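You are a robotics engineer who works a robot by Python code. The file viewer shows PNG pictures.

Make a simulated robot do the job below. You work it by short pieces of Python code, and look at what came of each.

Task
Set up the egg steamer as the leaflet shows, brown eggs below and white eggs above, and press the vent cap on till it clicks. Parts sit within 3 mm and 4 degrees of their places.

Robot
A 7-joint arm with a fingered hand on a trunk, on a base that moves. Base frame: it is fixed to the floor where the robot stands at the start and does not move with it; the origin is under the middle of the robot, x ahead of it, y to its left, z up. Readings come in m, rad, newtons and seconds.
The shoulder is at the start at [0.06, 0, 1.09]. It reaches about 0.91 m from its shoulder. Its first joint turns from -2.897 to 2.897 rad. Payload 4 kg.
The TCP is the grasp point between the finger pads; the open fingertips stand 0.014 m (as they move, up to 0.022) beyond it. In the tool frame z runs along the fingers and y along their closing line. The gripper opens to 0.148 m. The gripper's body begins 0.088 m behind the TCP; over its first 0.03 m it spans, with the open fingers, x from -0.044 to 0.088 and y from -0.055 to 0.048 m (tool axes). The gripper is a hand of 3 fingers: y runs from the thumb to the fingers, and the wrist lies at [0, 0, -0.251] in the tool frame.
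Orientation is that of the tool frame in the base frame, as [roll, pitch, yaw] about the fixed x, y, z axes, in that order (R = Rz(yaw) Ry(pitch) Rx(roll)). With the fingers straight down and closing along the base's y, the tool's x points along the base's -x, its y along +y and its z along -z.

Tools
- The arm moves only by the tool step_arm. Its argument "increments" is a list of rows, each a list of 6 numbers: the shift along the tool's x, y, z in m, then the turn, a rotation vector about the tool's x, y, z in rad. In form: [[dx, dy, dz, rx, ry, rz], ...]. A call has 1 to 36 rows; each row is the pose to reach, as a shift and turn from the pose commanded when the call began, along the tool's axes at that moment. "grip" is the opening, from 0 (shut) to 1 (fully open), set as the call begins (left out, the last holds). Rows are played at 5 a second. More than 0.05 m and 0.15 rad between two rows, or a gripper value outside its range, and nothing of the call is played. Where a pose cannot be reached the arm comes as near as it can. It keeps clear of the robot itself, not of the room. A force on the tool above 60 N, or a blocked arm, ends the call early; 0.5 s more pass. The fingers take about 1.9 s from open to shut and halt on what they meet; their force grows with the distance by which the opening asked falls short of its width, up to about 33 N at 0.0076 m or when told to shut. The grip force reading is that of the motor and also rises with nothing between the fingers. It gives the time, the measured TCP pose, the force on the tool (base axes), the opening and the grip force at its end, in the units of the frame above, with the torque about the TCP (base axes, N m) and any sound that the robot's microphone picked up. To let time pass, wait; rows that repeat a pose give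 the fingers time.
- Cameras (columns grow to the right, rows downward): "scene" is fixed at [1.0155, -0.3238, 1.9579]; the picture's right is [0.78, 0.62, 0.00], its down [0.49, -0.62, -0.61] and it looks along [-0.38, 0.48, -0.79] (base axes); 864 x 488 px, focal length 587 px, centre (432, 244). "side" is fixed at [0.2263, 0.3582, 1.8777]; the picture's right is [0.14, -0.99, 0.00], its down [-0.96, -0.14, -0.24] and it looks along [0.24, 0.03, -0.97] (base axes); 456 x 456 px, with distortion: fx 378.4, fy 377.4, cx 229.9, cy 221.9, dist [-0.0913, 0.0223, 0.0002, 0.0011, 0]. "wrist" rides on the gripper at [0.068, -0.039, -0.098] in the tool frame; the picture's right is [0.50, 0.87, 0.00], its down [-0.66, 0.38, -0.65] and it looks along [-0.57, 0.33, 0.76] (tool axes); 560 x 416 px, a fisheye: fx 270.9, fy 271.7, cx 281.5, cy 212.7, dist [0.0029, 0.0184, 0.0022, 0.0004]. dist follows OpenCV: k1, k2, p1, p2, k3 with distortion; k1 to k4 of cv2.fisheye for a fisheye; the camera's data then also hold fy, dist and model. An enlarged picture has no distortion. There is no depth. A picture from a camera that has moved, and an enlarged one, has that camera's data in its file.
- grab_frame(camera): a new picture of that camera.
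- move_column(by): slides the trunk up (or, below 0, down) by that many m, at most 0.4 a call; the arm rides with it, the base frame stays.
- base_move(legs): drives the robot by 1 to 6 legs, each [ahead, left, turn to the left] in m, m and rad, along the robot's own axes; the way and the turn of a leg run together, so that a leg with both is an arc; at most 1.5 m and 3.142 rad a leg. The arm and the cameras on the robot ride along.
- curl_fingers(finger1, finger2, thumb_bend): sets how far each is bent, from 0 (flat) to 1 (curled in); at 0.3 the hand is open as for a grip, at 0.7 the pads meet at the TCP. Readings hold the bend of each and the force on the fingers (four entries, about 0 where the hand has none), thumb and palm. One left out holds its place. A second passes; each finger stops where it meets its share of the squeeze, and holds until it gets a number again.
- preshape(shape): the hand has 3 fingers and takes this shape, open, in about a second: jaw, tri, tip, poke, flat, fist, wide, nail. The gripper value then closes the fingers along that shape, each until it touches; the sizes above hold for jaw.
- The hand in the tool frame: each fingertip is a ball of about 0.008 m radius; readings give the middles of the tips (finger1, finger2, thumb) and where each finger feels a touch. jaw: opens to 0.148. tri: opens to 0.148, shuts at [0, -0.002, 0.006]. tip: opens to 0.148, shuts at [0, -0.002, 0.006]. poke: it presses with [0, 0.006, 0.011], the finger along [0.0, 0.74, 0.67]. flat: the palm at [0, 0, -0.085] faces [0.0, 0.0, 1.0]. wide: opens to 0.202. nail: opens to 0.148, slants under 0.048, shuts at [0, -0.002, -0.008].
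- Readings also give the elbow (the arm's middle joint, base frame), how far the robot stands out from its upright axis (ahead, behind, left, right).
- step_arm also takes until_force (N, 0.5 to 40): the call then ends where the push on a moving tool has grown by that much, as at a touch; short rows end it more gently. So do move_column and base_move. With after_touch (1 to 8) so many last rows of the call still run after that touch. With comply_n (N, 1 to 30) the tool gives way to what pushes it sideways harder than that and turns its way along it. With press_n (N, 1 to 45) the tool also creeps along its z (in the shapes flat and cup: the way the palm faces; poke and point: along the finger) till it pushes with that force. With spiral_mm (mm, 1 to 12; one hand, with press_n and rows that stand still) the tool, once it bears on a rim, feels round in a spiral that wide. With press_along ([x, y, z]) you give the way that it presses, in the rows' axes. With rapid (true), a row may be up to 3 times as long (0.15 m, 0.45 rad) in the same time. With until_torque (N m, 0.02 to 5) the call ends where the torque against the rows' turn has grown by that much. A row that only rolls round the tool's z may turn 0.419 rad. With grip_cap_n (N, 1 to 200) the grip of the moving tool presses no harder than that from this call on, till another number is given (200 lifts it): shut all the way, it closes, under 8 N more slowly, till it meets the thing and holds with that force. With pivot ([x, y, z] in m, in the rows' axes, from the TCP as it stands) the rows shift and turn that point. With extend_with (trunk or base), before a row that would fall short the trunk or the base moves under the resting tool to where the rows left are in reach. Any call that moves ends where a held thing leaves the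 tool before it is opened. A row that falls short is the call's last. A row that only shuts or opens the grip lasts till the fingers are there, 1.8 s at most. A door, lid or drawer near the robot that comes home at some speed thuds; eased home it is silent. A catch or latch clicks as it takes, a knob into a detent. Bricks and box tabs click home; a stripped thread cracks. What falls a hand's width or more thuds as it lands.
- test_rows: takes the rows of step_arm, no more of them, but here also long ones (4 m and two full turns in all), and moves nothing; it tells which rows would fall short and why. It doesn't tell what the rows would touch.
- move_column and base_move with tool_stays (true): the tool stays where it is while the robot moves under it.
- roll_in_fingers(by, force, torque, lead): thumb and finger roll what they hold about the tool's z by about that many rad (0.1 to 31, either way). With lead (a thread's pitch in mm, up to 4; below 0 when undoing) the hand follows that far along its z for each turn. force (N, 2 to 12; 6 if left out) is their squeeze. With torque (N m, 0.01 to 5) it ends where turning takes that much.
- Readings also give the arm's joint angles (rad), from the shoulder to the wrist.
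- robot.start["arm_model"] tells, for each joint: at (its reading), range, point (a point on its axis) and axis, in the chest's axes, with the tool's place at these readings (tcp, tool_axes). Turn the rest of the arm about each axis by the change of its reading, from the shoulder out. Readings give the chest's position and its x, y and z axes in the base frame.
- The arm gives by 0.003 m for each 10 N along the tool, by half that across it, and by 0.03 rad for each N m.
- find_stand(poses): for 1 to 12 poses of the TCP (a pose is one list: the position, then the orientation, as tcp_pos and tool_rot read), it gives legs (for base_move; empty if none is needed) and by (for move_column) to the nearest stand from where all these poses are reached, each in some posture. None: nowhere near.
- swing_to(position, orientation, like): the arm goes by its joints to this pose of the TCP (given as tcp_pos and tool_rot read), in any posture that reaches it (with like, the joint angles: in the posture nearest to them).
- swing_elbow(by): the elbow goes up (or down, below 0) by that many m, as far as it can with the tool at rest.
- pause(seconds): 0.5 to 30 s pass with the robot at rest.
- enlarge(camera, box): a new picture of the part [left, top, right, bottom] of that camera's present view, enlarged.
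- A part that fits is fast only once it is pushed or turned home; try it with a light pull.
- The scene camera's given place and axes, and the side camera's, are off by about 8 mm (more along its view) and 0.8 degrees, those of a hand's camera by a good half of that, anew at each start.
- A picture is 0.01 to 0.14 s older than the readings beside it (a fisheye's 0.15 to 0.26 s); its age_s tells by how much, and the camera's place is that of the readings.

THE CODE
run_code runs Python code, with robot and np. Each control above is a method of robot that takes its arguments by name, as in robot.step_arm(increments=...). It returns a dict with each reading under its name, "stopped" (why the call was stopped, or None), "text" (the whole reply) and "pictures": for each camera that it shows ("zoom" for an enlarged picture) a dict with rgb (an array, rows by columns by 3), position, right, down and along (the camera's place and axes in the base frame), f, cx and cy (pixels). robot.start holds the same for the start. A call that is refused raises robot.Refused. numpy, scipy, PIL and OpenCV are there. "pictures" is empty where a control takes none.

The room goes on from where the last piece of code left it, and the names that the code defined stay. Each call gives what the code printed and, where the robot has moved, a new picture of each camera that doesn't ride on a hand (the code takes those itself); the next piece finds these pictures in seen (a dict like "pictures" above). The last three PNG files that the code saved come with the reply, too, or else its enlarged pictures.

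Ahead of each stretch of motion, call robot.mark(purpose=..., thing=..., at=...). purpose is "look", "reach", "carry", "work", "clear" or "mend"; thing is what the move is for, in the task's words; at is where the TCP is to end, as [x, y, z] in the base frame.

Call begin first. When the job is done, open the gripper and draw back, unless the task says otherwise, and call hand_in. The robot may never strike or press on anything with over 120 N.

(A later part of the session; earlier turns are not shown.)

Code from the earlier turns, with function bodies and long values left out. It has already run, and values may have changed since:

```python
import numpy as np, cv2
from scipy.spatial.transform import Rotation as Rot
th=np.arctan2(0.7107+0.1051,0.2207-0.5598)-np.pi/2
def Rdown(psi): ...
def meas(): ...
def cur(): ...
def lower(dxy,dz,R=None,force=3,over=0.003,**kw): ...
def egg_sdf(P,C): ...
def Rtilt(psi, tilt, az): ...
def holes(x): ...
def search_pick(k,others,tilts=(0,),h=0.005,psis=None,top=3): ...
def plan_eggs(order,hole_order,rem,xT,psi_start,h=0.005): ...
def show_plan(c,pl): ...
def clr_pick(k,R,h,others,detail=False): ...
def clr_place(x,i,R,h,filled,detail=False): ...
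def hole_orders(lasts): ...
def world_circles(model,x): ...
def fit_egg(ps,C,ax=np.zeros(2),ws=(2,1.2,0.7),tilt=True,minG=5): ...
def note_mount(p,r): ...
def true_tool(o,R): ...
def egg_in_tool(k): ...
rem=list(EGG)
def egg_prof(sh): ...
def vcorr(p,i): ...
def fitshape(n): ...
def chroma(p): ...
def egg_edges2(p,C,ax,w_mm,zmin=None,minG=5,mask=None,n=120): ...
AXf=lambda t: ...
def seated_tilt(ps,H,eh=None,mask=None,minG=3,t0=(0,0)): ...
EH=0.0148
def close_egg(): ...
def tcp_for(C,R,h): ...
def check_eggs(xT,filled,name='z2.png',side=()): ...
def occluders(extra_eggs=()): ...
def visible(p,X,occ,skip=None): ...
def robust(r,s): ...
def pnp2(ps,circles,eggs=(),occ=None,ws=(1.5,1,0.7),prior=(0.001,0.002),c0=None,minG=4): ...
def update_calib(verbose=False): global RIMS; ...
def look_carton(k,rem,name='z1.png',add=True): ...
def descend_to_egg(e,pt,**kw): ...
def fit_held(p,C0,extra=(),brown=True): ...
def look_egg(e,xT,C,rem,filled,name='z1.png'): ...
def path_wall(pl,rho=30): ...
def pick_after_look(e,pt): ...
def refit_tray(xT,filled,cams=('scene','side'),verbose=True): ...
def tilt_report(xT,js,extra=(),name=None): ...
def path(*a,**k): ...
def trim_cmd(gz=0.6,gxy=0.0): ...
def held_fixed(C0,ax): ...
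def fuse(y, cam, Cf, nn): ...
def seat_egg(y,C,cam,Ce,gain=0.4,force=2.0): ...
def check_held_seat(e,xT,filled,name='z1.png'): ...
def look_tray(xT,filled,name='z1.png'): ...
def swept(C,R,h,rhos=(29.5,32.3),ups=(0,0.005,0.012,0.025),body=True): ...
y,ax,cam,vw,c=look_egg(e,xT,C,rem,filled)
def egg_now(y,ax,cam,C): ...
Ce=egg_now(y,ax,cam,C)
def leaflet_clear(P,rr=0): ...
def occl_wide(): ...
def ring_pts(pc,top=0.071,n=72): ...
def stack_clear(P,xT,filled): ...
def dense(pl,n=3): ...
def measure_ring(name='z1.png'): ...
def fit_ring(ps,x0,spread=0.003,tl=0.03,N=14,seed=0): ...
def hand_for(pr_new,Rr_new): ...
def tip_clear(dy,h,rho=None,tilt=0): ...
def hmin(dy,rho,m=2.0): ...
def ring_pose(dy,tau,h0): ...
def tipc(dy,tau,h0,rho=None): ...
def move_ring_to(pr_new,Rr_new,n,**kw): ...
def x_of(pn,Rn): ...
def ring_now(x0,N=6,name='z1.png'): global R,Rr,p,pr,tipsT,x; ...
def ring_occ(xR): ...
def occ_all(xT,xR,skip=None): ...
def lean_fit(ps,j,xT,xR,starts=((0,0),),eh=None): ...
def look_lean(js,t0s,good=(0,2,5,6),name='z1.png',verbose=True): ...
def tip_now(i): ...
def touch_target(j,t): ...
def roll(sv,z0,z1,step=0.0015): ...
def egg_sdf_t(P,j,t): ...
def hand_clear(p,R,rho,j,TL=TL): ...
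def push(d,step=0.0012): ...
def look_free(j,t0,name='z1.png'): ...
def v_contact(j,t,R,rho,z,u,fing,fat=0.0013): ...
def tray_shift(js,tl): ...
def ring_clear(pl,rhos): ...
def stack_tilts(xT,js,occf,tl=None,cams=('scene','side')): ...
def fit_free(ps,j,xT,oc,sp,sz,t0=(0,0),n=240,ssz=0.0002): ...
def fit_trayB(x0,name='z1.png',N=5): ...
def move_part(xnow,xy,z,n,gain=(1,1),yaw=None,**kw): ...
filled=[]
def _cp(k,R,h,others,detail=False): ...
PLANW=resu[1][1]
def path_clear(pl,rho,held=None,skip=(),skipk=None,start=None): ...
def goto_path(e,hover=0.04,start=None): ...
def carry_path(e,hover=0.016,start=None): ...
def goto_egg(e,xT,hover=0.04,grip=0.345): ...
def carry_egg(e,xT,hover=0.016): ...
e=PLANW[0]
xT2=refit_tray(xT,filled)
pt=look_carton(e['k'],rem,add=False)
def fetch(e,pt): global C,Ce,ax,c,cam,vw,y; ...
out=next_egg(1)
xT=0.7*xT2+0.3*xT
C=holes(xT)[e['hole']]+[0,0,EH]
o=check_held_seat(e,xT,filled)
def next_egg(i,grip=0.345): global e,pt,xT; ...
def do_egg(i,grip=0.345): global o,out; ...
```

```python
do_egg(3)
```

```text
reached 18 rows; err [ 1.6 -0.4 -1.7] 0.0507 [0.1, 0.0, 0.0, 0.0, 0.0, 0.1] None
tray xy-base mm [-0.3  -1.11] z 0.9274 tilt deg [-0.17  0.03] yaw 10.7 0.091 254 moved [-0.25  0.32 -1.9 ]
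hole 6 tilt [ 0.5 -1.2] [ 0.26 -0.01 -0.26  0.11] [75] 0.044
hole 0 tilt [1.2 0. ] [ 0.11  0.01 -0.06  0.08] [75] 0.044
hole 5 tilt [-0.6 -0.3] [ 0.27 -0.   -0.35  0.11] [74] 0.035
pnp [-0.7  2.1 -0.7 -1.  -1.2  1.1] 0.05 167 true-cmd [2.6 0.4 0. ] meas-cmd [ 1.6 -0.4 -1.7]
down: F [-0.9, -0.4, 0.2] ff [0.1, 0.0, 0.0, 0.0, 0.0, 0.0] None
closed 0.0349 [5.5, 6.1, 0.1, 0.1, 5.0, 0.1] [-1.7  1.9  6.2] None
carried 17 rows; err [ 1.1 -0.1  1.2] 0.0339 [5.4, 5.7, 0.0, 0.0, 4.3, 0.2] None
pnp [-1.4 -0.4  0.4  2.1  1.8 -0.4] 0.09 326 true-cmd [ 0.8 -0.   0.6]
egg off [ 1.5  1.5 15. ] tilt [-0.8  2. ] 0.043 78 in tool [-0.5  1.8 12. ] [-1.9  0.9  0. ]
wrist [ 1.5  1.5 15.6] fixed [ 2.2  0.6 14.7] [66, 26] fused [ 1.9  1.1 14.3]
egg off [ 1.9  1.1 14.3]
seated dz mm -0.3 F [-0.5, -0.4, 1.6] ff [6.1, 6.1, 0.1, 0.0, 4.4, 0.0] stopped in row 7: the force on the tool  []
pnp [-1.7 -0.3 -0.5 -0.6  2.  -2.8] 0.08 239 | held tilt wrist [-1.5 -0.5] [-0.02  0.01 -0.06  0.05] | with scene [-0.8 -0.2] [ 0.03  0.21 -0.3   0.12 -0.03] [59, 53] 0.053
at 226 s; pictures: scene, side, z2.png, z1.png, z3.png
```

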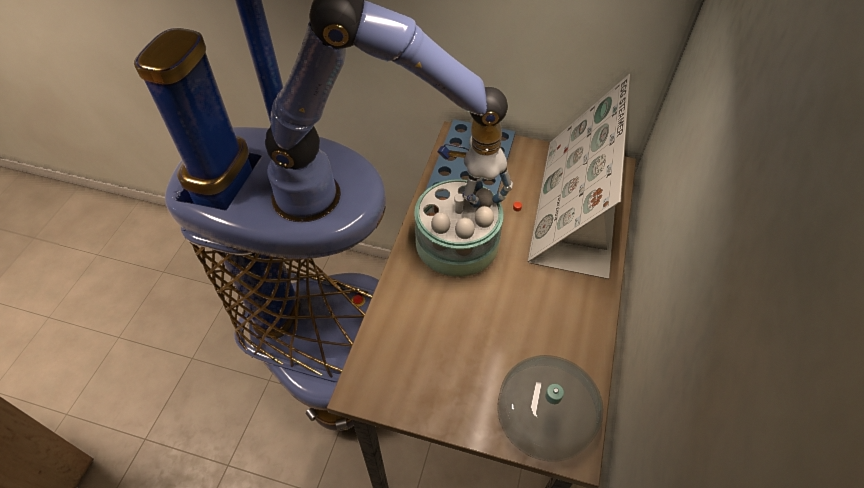

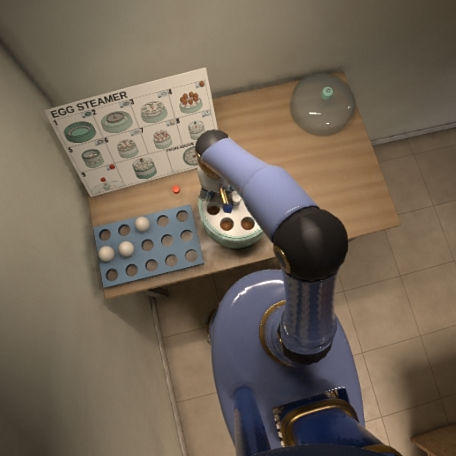

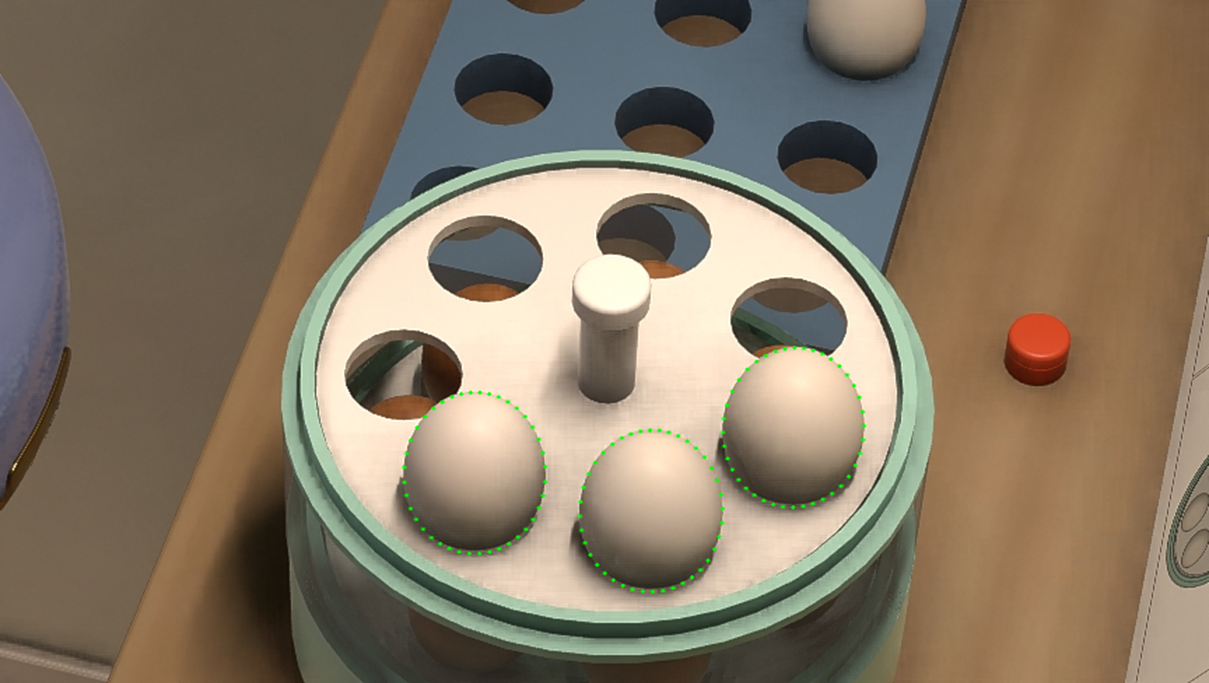

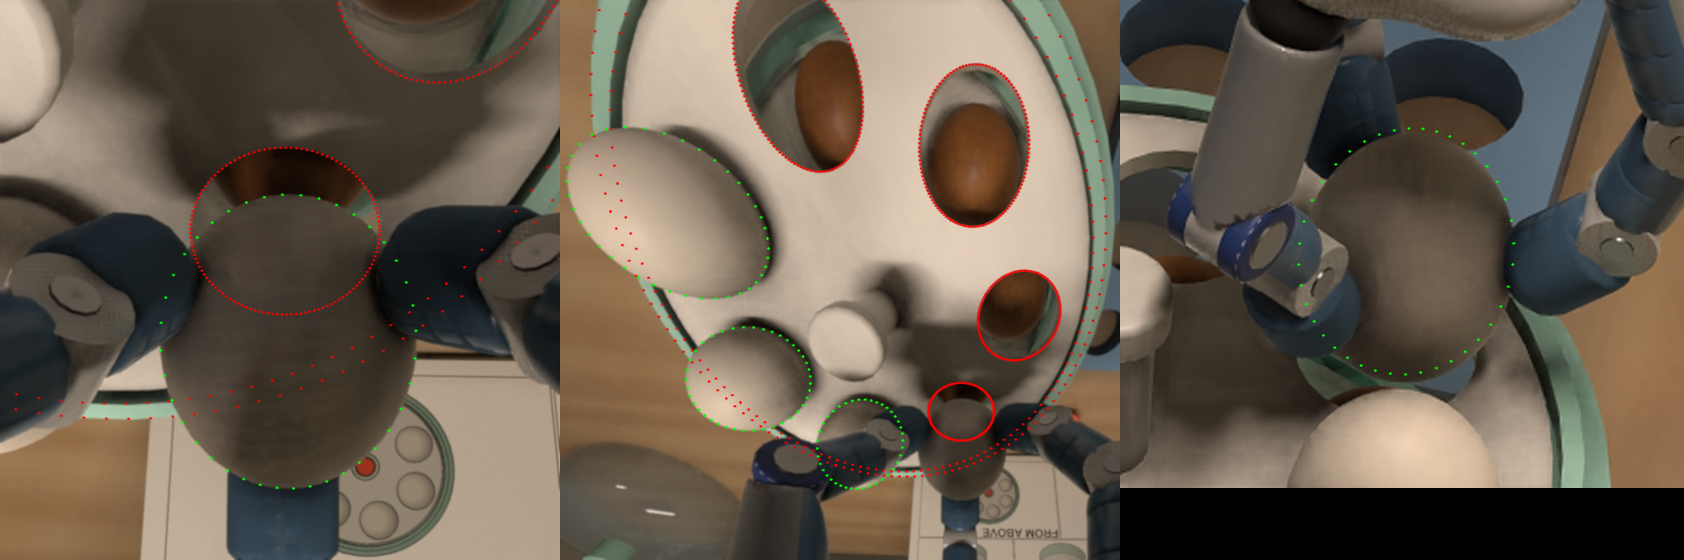

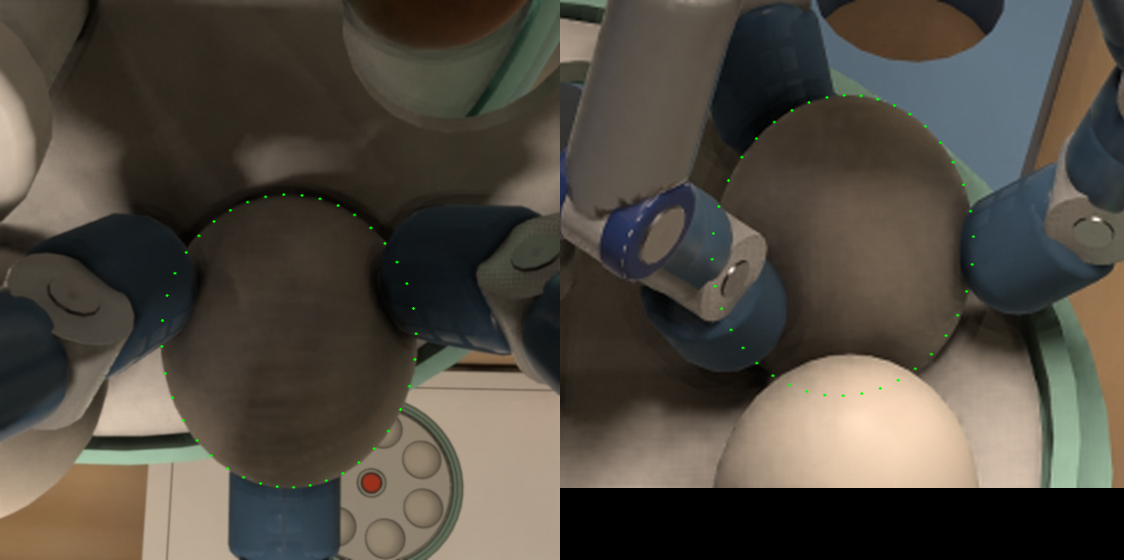

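```python
do_egg(4)
```

```text
reached 16 rows; err [ 0.5 -0.1 -1.1] 0.0512 [0.0, 0.0, 0.0, 0.1, 0.1, 0.0] None
tray xy-base mm [ 0.01 -1.19] z 0.9274 tilt deg [-0.17  0.03] yaw 10.6 0.092 177 moved [ 0.19  0.09 -3.5 ]
hole 6 tilt [ 0.5 -1.2] [ 0.42 -0.01 -0.47  0.14] [72] 0.045
hole 0 tilt [ 1.5 -0. ] [ 0.26 -0.   -0.16  0.07] [75] 0.036
hole 5 tilt [-0.6 -0.4] [ 0.34 -0.   -0.51  0.11] [74] 0.04
hole 1 tilt [-0.9 -1.8] [ 0.42 -0.01 -0.17  0.14] [70] 0.034
pnp [-2.1 -0.1  0.9 -0.7 -0.9 -1.6] 0.06 141 true-cmd [ 2.6 -0.7 -2.4] meas-cmd [ 0.5 -0.1 -1.1]
down: F [0.5, -0.4, -0.8] ff [0.0, 0.0, 0.0, 0.1, 0.0, 0.1] None
closed 0.037 [4.4, 5.6, 0.0, 0.1, 4.5, 0.0] [-0.3  0.5  5.4] None
carried 17 rows; err [-0.5  0.1 -0.5] 0.0388 [5.3, 6.8, 0.0, 0.0, 5.8, 0.0] None
pnp [-0.9  0.6  0.   0.2  0.5 -2. ] 0.09 249 true-cmd [ 0.5 -1.  -0.3]
egg off [-0.1 -0.4 16.7] tilt [ 0. -0.] 0.047 85 in tool [0.6 0.6 9.5] [ 0.  -0.1 -0. ]
wrist [-0.1 -0.4 16.4] fixed [ 1.4 -0.8 16.8] [82, 0] fused [ 0.6 -0.1 15.8]
egg off [ 0.6 -0.1 15.8]
seated dz mm 0.9 F [-0.2, 0.8, 1.1] ff [5.9, 7.3, 0.1, 0.0, 6.3, 0.0] stopped in row 8: the force on the tool  []
pnp [-0.1  0.1  0.   0.5 -0.  -2.3] 0.08 186 | held tilt wrist [ 0.3 -1.2] [-0.02  0.05 -0.16 -0.02] | with scene [-0.2  0.1] [ 0.04  0.02 -0.62  0.04  0.22] [63, 52] 0.047
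at 239 s; pictures: scene, side, z2.png, z1.png, z3.png
```

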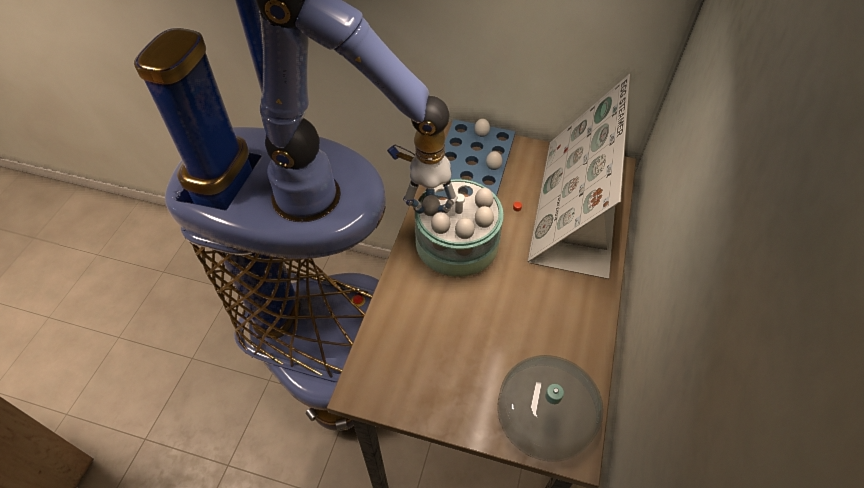

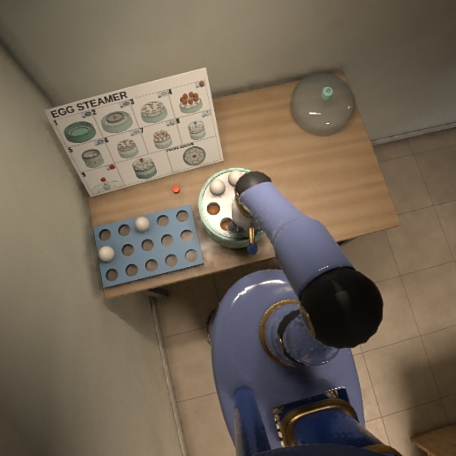

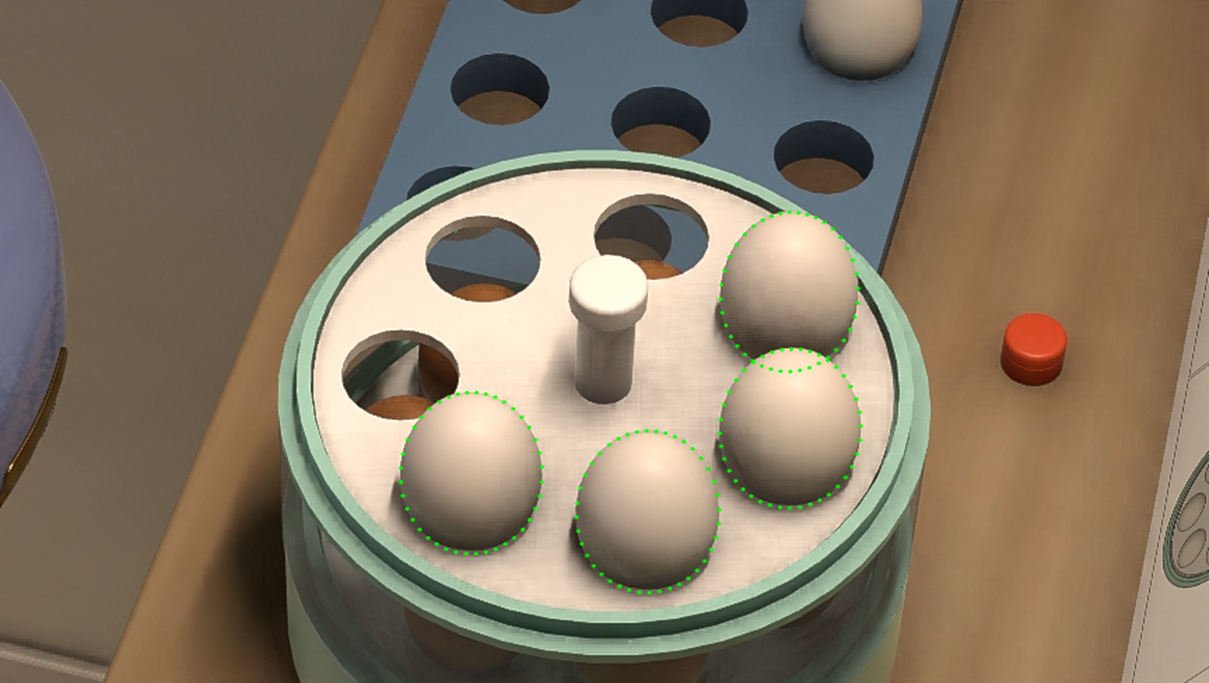

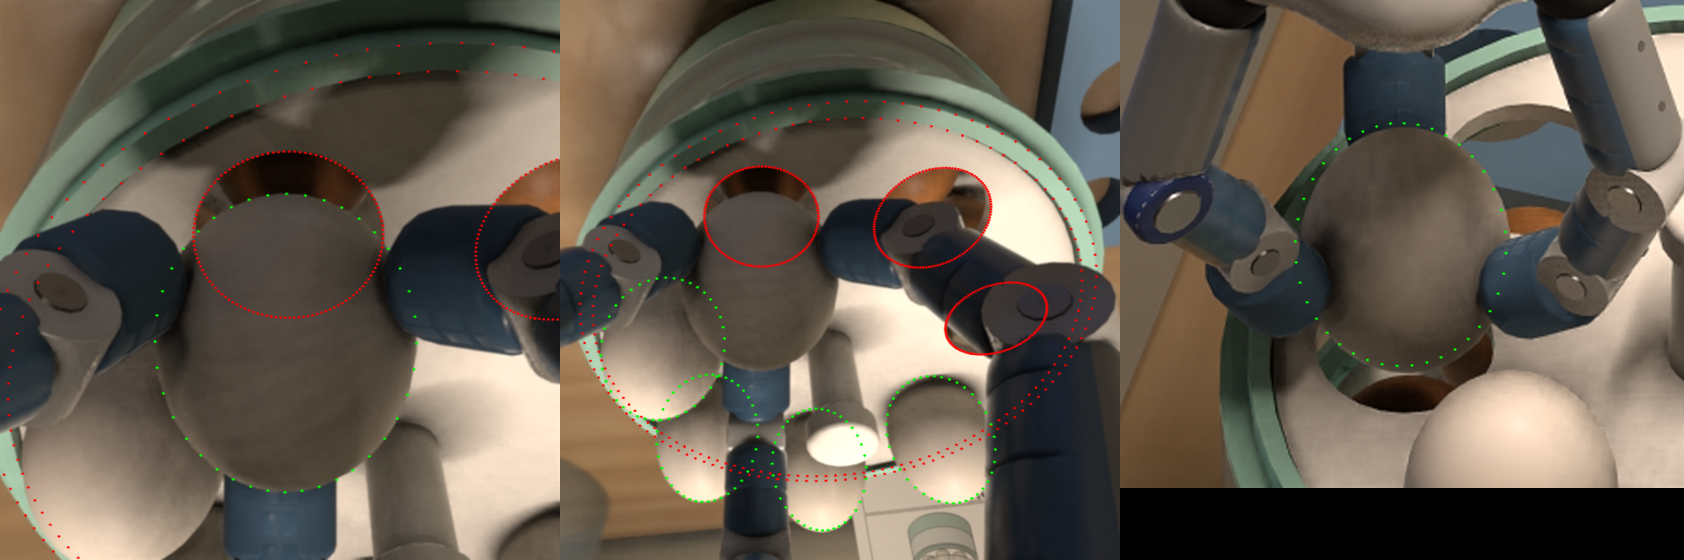

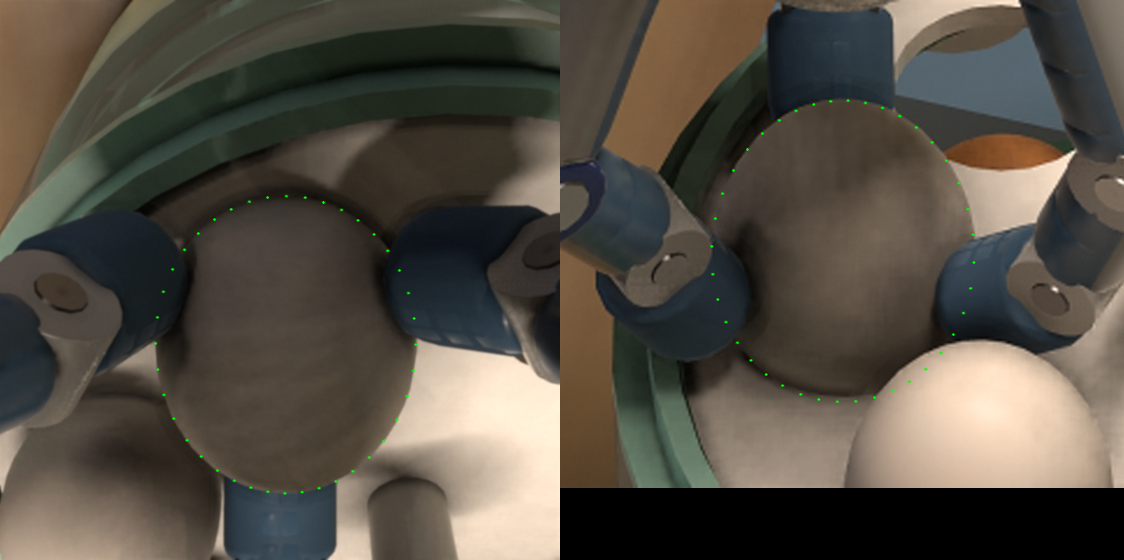

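```python
out=next_egg(5)
pt=look_carton(e['k'],rem,name='z1.png',add=False)
```

```text
reached 18 rows; err [ 2.8 -0.6 -3. ] 0.0509 [0.0, 0.1, 0.1, 0.0, 0.0, 0.1] None
tray xy-base mm [ 0.14 -1.15] z 0.9274 tilt deg [-0.17  0.03] yaw 10.7 0.051 78 moved [ 0.22  0.08 -0.14]
hole 6 tilt [-0.2 -1.4] [ 0.34 -0.   -0.69  0.14] [71] 0.044
hole 0 tilt [1.7 0.4] [ 0.16  0.   -0.15  0.09] [73] 0.054
hole 5 tilt [1.3 0.2] [ 0.39 -0.01 -0.21  0.13] [75] 0.077
hole 1 tilt [-0.8 -1.7] [ 0.33 -0.   -0.17  0.14] [70] 0.044
hole 4 tilt [-0.8 -1.7] [ 0.53 -0.01 -0.45  0.14] [74] 0.033
pnp [ 0.   0.7 -0.9  0.1 -0.6 -0.3] 0.06 105 true-cmd [ 2.7 -0.1 -3. ] meas-cmd [ 2.8 -0.6 -3. ]
pnp [ 0.   0.7 -0.8  0.1 -0.6 -0.4] 0.07 104 true-cmd [ 2.7 -0.1 -3. ] meas-cmd [ 2.8 -0.6 -3. ]
at 244 s; pictures: scene, side, z2.png, z1.png
```

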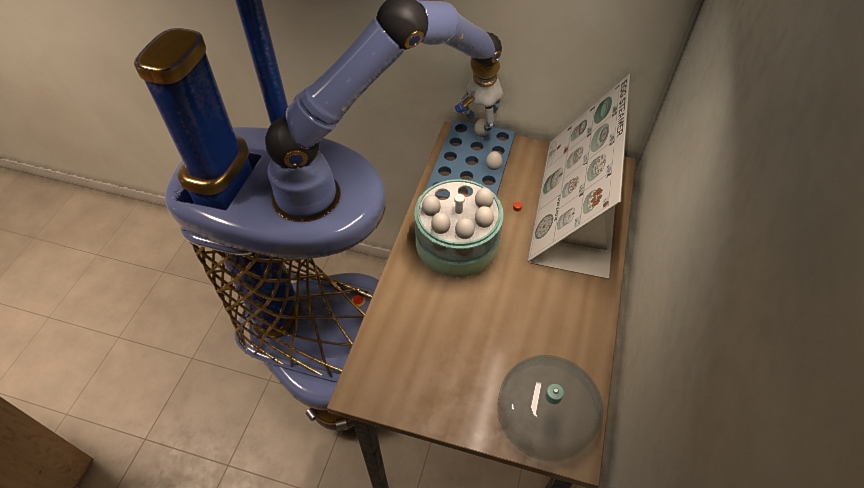

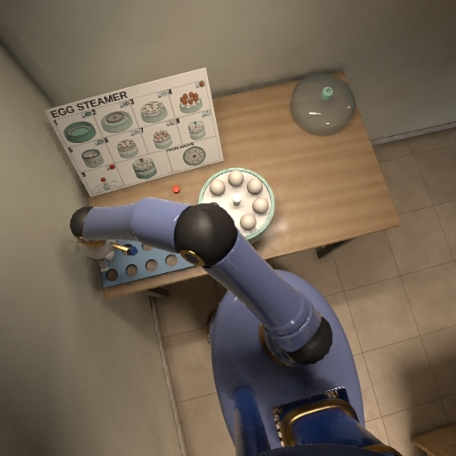

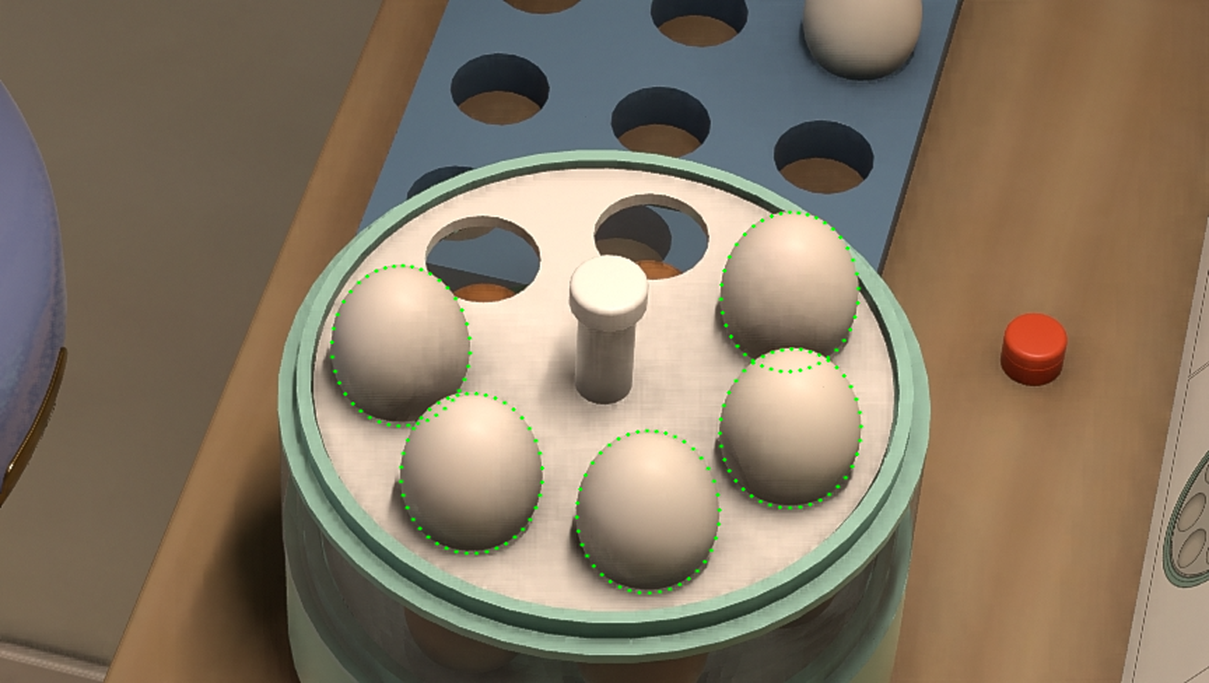

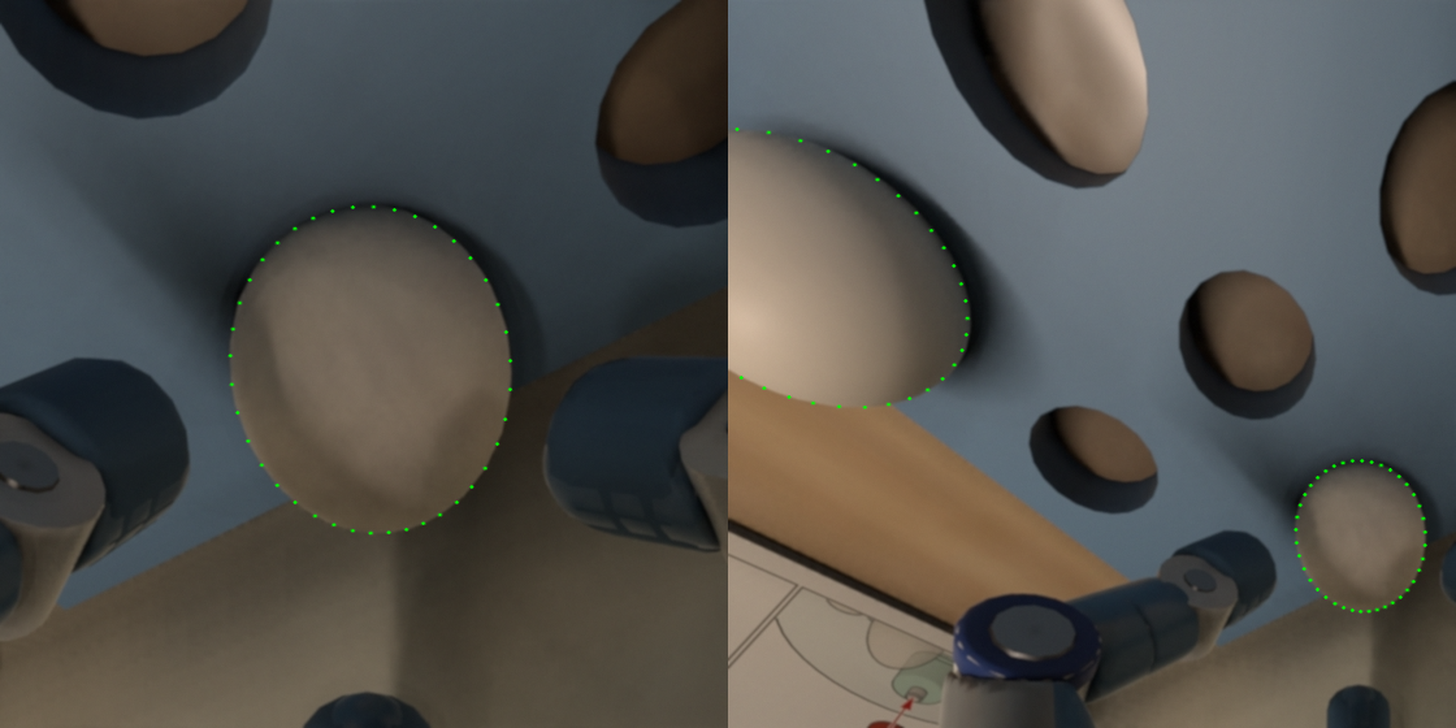

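```python
xT[0]+=0.0002;xT[1]-=0.0001
fetch(e,pt)
```

```text
down: F [0.6, -0.2, 0.3] ff [0.0, 0.0, 0.1, 0.0, 0.0, 0.0] None
closed 0.0389 [4.5, 4.5, 0.0, 0.0, 4.0, 0.0] [-1.4  0.1  5.4] None
carried 18 rows; err [-0.6  1.4 -0.6] 0.0389 [3.9, 4.1, 0.0, 0.0, 3.5, 0.0] None
pnp [0.  0.7 2.  0.5 1.9 0.6] 0.13 273 true-cmd [0.5 0.9 0.5]
egg off [ 1.7  1.3 16.3] tilt [-1.4  0.5] 0.055 79 in tool [-0.4  0.1  9.6] [-1.4  0.4  0.3]
wrist [ 1.7  1.3 15.2] fixed [ 1.5  2.3 14.8] [43, 31] fused [ 1.9  1.7 15.5]
at 251 s; pictures: scene, side, z1.png
```

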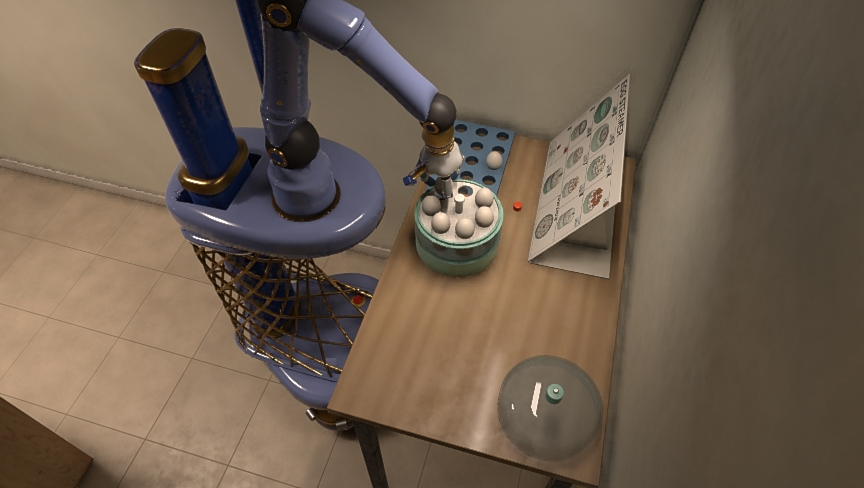

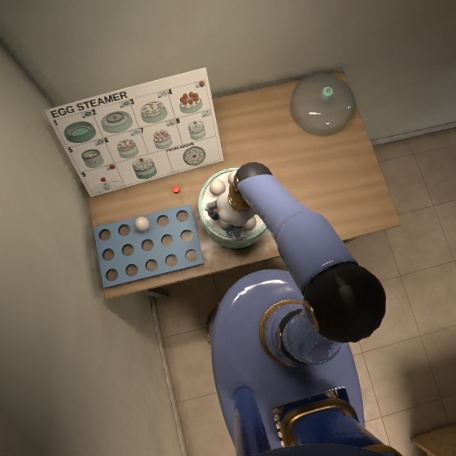

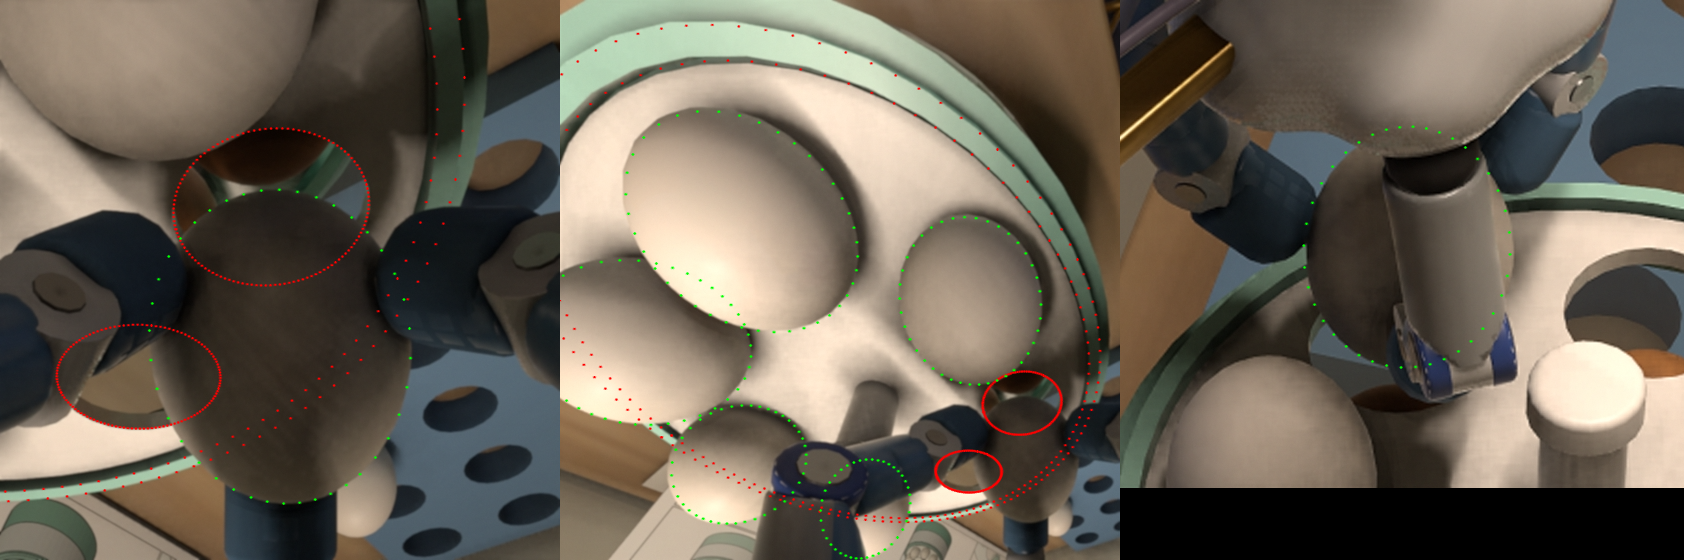

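```python
print(clr_place(xT,e['hole'],e['place'][2],e['place'][3],filled,True))
seat_egg(y,C,cam,Ce,gain=0.85)
o=check_held_seat(e,xT,filled)
```

```text
{'eggs': np.float64(0.004982404317434852), 'knob': np.float64(0.004826531310900051), 'lip': np.float64(0.0040569601075758355)}
egg off [ 1.9  1.7 15.5]
seated dz mm 1.1 F [0.3, -0.1, 0.4] ff [4.6, 4.9, 0.0, 0.0, 4.3, 0.1] stopped in row 8: the force on the tool  []
pnp [-1.2  0.2  0.2 -1.   1.5  0.2] 0.09 338 | held tilt wrist [-0.5  1. ] [ 0.03 -0.    0.09  0.12] | with scene [-0.6  1. ] [ 0.05  0.51 -0.38  0.24  0.06] [60, 25] 0.049
at 253 s; pictures: scene, side, z1.png
```

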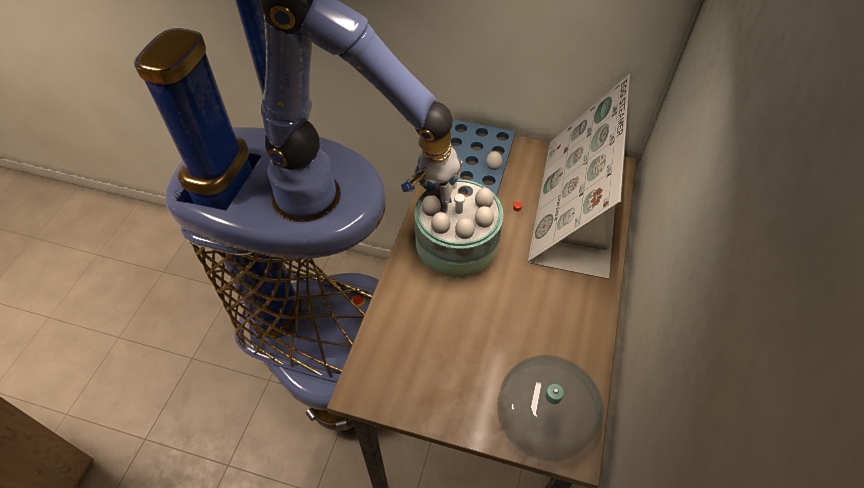

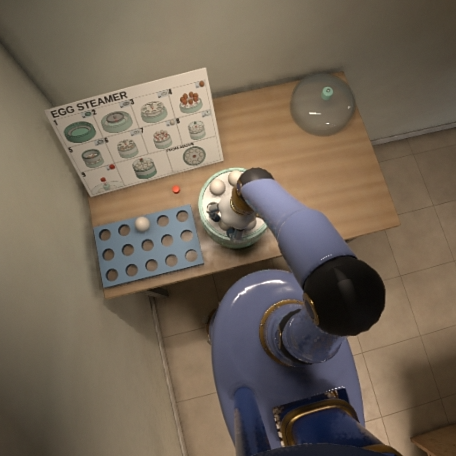

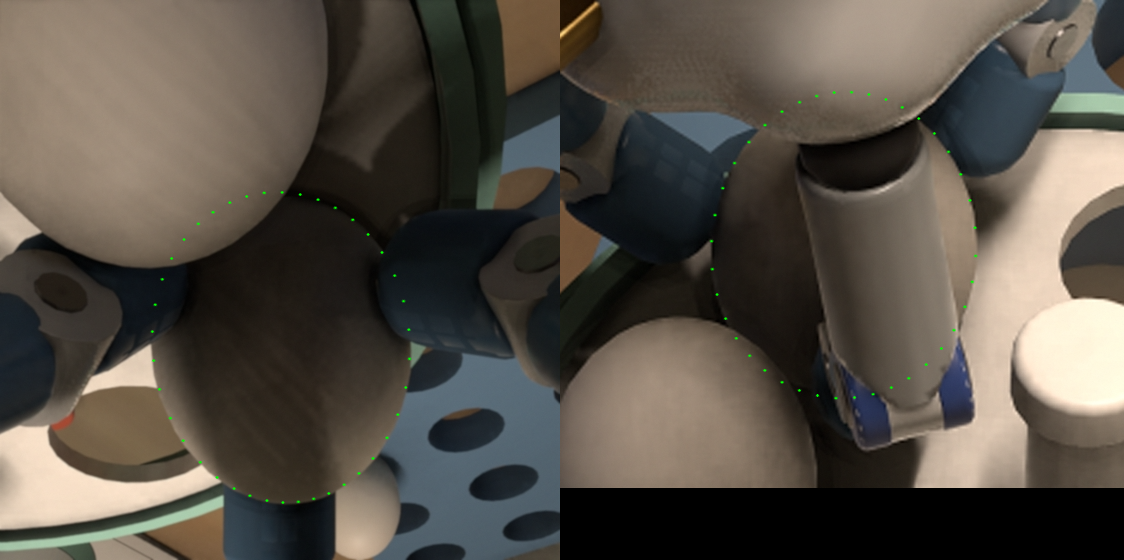

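```python
fl=filled+[e['hole']]
for h in (0.005,0.007,0.009):
    best=sorted([(clr_place(xT,2,Rdown(th+np.radians(q)),h,fl),q) for q in np.arange(-130,76,1.5)],reverse=True)[:6]
    print(h,[(round(c_*1000,1),q) for c_,q in best])
    print('   ',{k:round(v*1000,1) for k,v in clr_place(xT,2,Rdown(th+np.radians(best[0][1])),h,fl,True).items()})
```

```text
0.005 [(np.float64(2.5), np.float64(-98.5)), (np.float64(2.5), np.float64(21.5)), (np.float64(2.3), np.float64(-19.0)), (np.float64(2.3), np.float64(-97.0)), (np.float64(2.3), np.float64(-20.5)), (np.float64(2.0), np.float64(20.0))]
    {'eggs': np.float64(3.2), 'knob': np.float64(2.5), 'lip': np.float64(6.6)}
0.007 [(np.float64(3.0), np.float64(21.5)), (np.float64(3.0), np.float64(-19.0)), (np.float64(2.8), np.float64(-20.5)), (np.float64(2.8), np.float64(-97.0)), (np.float64(2.7), np.float64(20.0)), (np.float64(2.7), np.float64(-98.5))]
    {'eggs': np.float64(3.0), 'knob': np.float64(3.8), 'lip': np.float64(8.6)}
0.009 [(np.float64(3.8), np.float64(-19.0)), (np.float64(3.6), np.float64(21.5)), (np.float64(3.6), np.float64(20.0)), (np.float64(3.4), np.float64(-97.0)), (np.float64(3.4), np.float64(-20.5)), (np.float64(3.2), np.float64(-98.5))]
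    {'eggs': np.float64(4.3), 'knob': np.float64(3.8), 'lip': np.float64(10.7)}
at 253 s; pictures: none, as the robot has not moved
```

```python
R_=Rdown(th+np.radians(21));PLANW[6]['pick']=(21,0.012,R_,0.007);PLANW[6]['place']=(21,0.003,R_,0.007)
out=next_egg(6)
assert max(np.hypot(*v[0]) for v in out.values())<3.3
fetch(e,pt)
```

```text
reached 15 rows; err [ 0.4  1.  -0.6] 0.0514 [0.0, 0.0, 0.1, 0.0, 0.0, 0.1] None
tray xy-base mm [ 0.36 -1.11] z 0.9274 tilt deg [-0.17  0.03] yaw 10.7 0.09 33 moved [ 0.13  0.18 -0.2 ]
hole 6 tilt [-0.4 -1.5] [ 0.2   0.01 -0.75  0.14] [73] 0.047
hole 0 tilt [1.5 0.3] [ 0.21 -0.   -0.14  0.13] [74] 0.033
hole 5 tilt [0.9 0.1] [ 0.26 -0.   -0.18  0.13] [75] 0.032
hole 1 tilt [-1.2 -2. ] [ 0.22 -0.   -0.32  0.11] [72] 0.033
hole 4 tilt [-0.3 -1.4] [ 0.36 -0.01 -0.22  0.1 ] [74] 0.043
hole 3 tilt [0.9 0.3] [ 0.25  0.   -0.1   0.12] [74] 0.057
pnp [ 0.5 -0.1  0.3 -0.1  0.3  0.1] 0.05 94 true-cmd [ 1.9  0.  -1.8] meas-cmd [ 0.4  1.  -0.6]
down: F [0.6, 0.1, 0.1] ff [0.1, 0.1, 0.0, 0.0, 0.0, 0.0] None
closed 0.0375 [5.6, 5.8, 0.0, 0.1, 4.5, 0.0] [-1.5  1.4  5.4] None
carried 14 rows; err [-0.4  0.4  1. ] 0.0362 [4.5, 4.7, 0.0, 0.0, 4.0, 0.0] None
pnp [-1.5  2.6 -1.8  1.8  2.4 -1.4] 0.11 348 true-cmd [0.7 0.6 2.1]
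egg off [ 1.1  1.2 17.5] tilt [-1.4  1.9] 0.048 75 in tool [-0.2  0.8 13.1] [-2.3 -0.3  0. ]
wrist [ 1.1  1.2 16.4] fixed [ 2.1  0.4 16.1] [65, 0] fused [ 1.6  1.1 15.4]
at 263 s; pictures: scene, side, z2.png, z1.png
```

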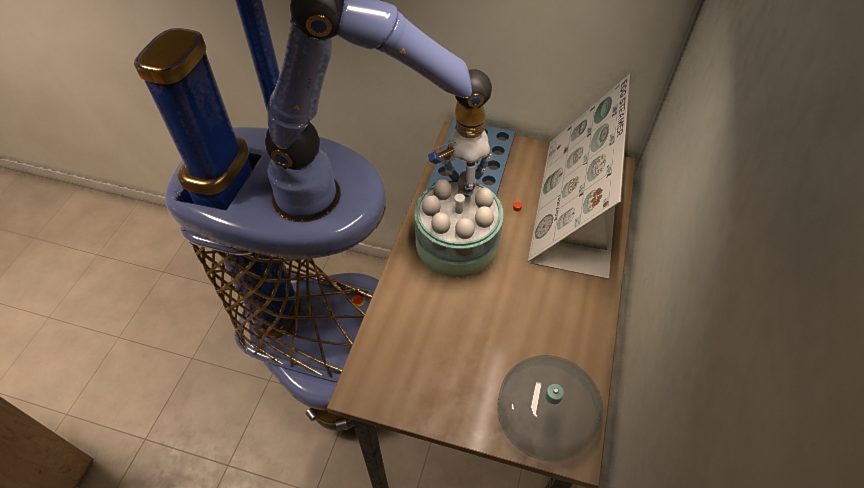

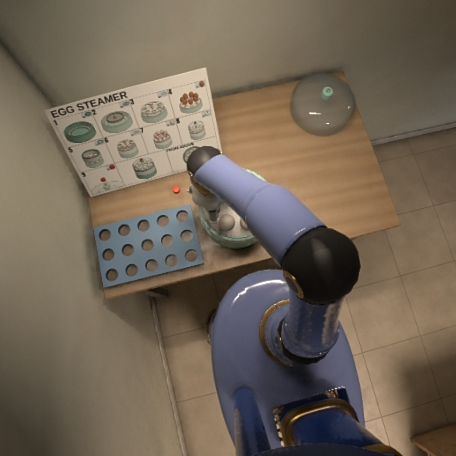

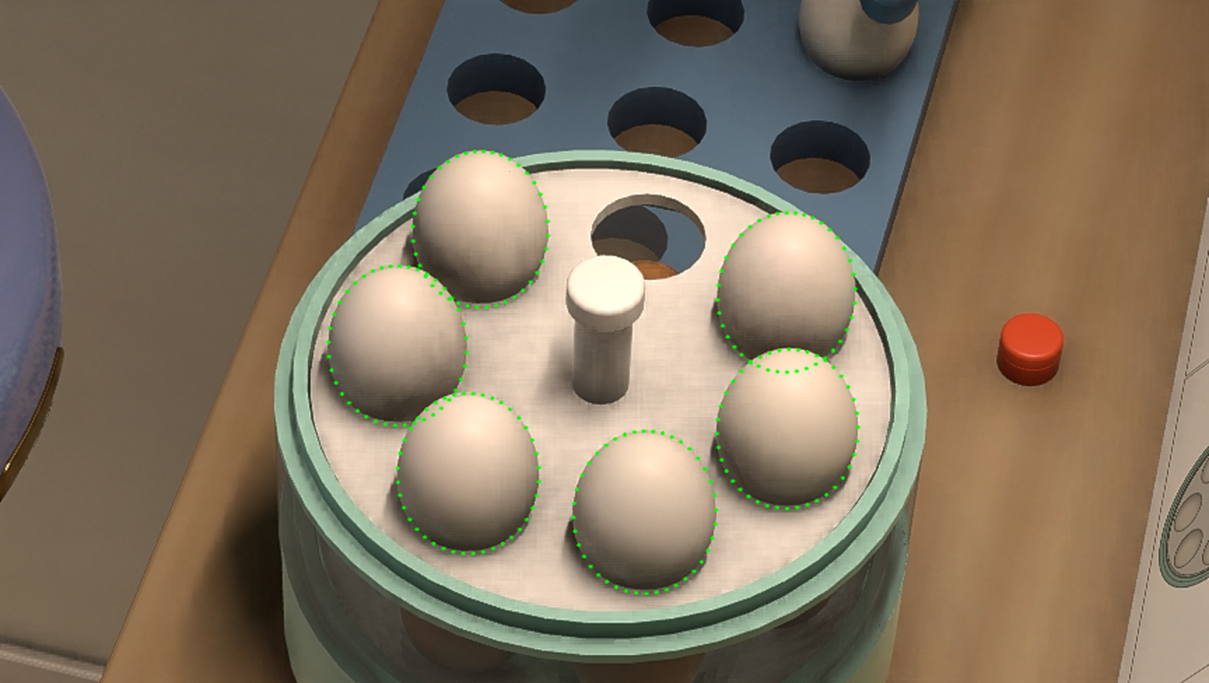

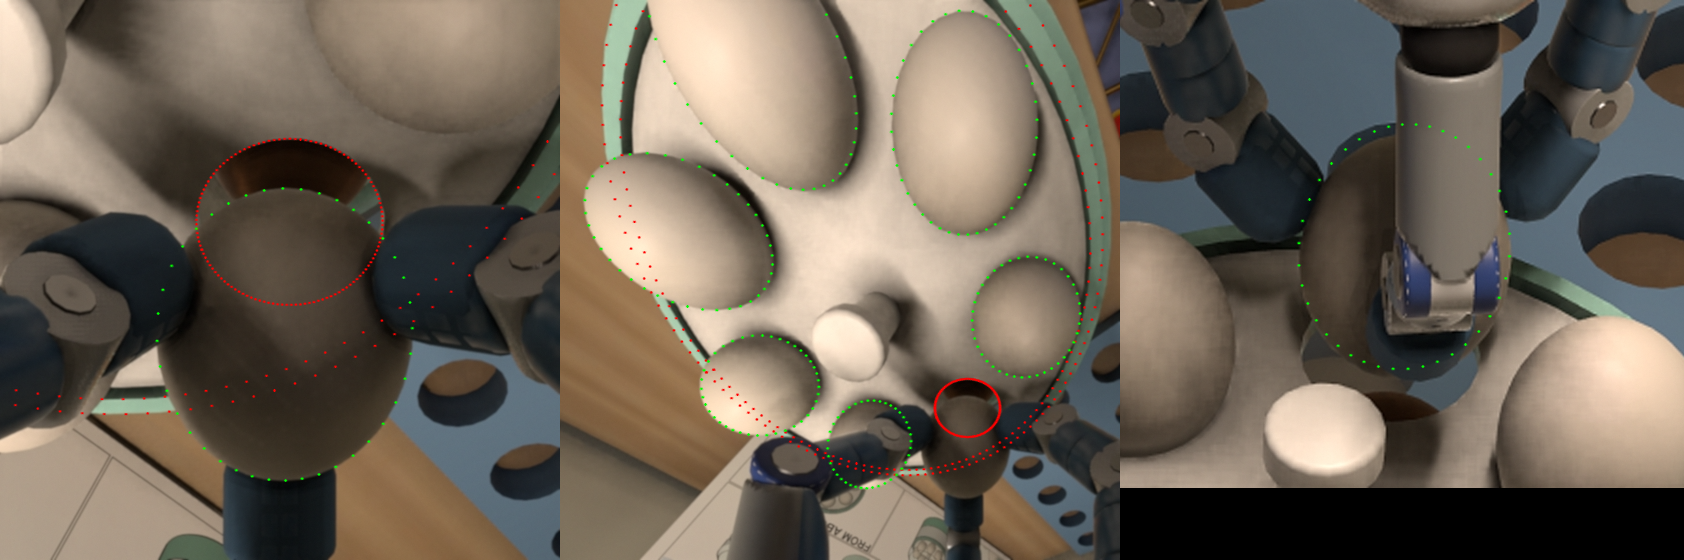

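```python
dR=Rot.from_rotvec([-0.75*y[3],-0.75*y[4],0]).as_matrix();bestq=[]
for q in (-2,-1,0,1,2,3):
    R_=Rot.from_rotvec([0,0,np.radians(q)]).as_matrix()@dR@meas()[1];d_=clr_place(xT,2,R_,0.0076,filled,True);print(q,{k:round(float(v)*1000,1) for k,v in d_.items()});bestq.append((min(d_['eggs']-0.0005,d_['knob']),q))
q=max(bestq)[1];print(q)
def seat_egg(y,C,cam,Ce,gain=0.4,force=2.0,yaw=0):
    p0,R0=cur();dR=Rot.from_rotvec([0,0,yaw]).as_matrix()@Rot.from_rotvec([-gain*y[3],-gain*y[4],0]).as_matrix()
    off=Ce-meas()[0];d=C-Ce+off-dR@off;print('egg off',((Ce-C)*1000).round(1))
    r=lower(d[:2],d[2],dR@R0,force=force,over=0.004,quiet=True)
    dz=meas()[0][2]+off[2]-C[2];print('seated dz mm',round(dz*1000,1),'F',r['wrist_force'],'ff',r['finger forces'],(r['stopped'] or '')[:40],[l for l in r['text'].split('\n') if 'sound' in l or 'heard' in l])
    assert r['stopped'] and abs(dz)<0.0035
    return dz
assert max(bestq)[0]>0.002
seat_egg(y,C,cam,Ce,gain=0.75,yaw=np.radians(q))
o=check_held_seat(e,xT,filled)
```

```text
-2 {'eggs': 4.3, 'knob': 1.8, 'lip': 10.0}
-1 {'eggs': 3.7, 'knob': 2.4, 'lip': 10.0}
0 {'eggs': 3.1, 'knob': 3.1, 'lip': 9.9}
1 {'eggs': 2.4, 'knob': 3.7, 'lip': 9.9}
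2 {'eggs': 1.8, 'knob': 4.4, 'lip': 9.9}
3 {'eggs': 1.1, 'knob': 5.0, 'lip': 9.9}
0
egg off [ 1.6  1.1 15.4]
seated dz mm -0.8 F [-0.3, -0.9, 1.1] ff [5.3, 5.4, 0.0, 0.1, 4.9, 0.0] stopped in row 7: the force on the tool  []
pnp [0.6 0.5 1.4 0.9 2.1 0.2] 0.11 281 | held tilt wrist [-1.3  0.8] [ 0.   -0.02 -0.06  0.14] | with scene [-1.2 -0.2] [ 0.24  0.05 -0.06  0.13  0.09] [59, 37] 0.055
at 265 s; pictures: scene, side, z1.png
```

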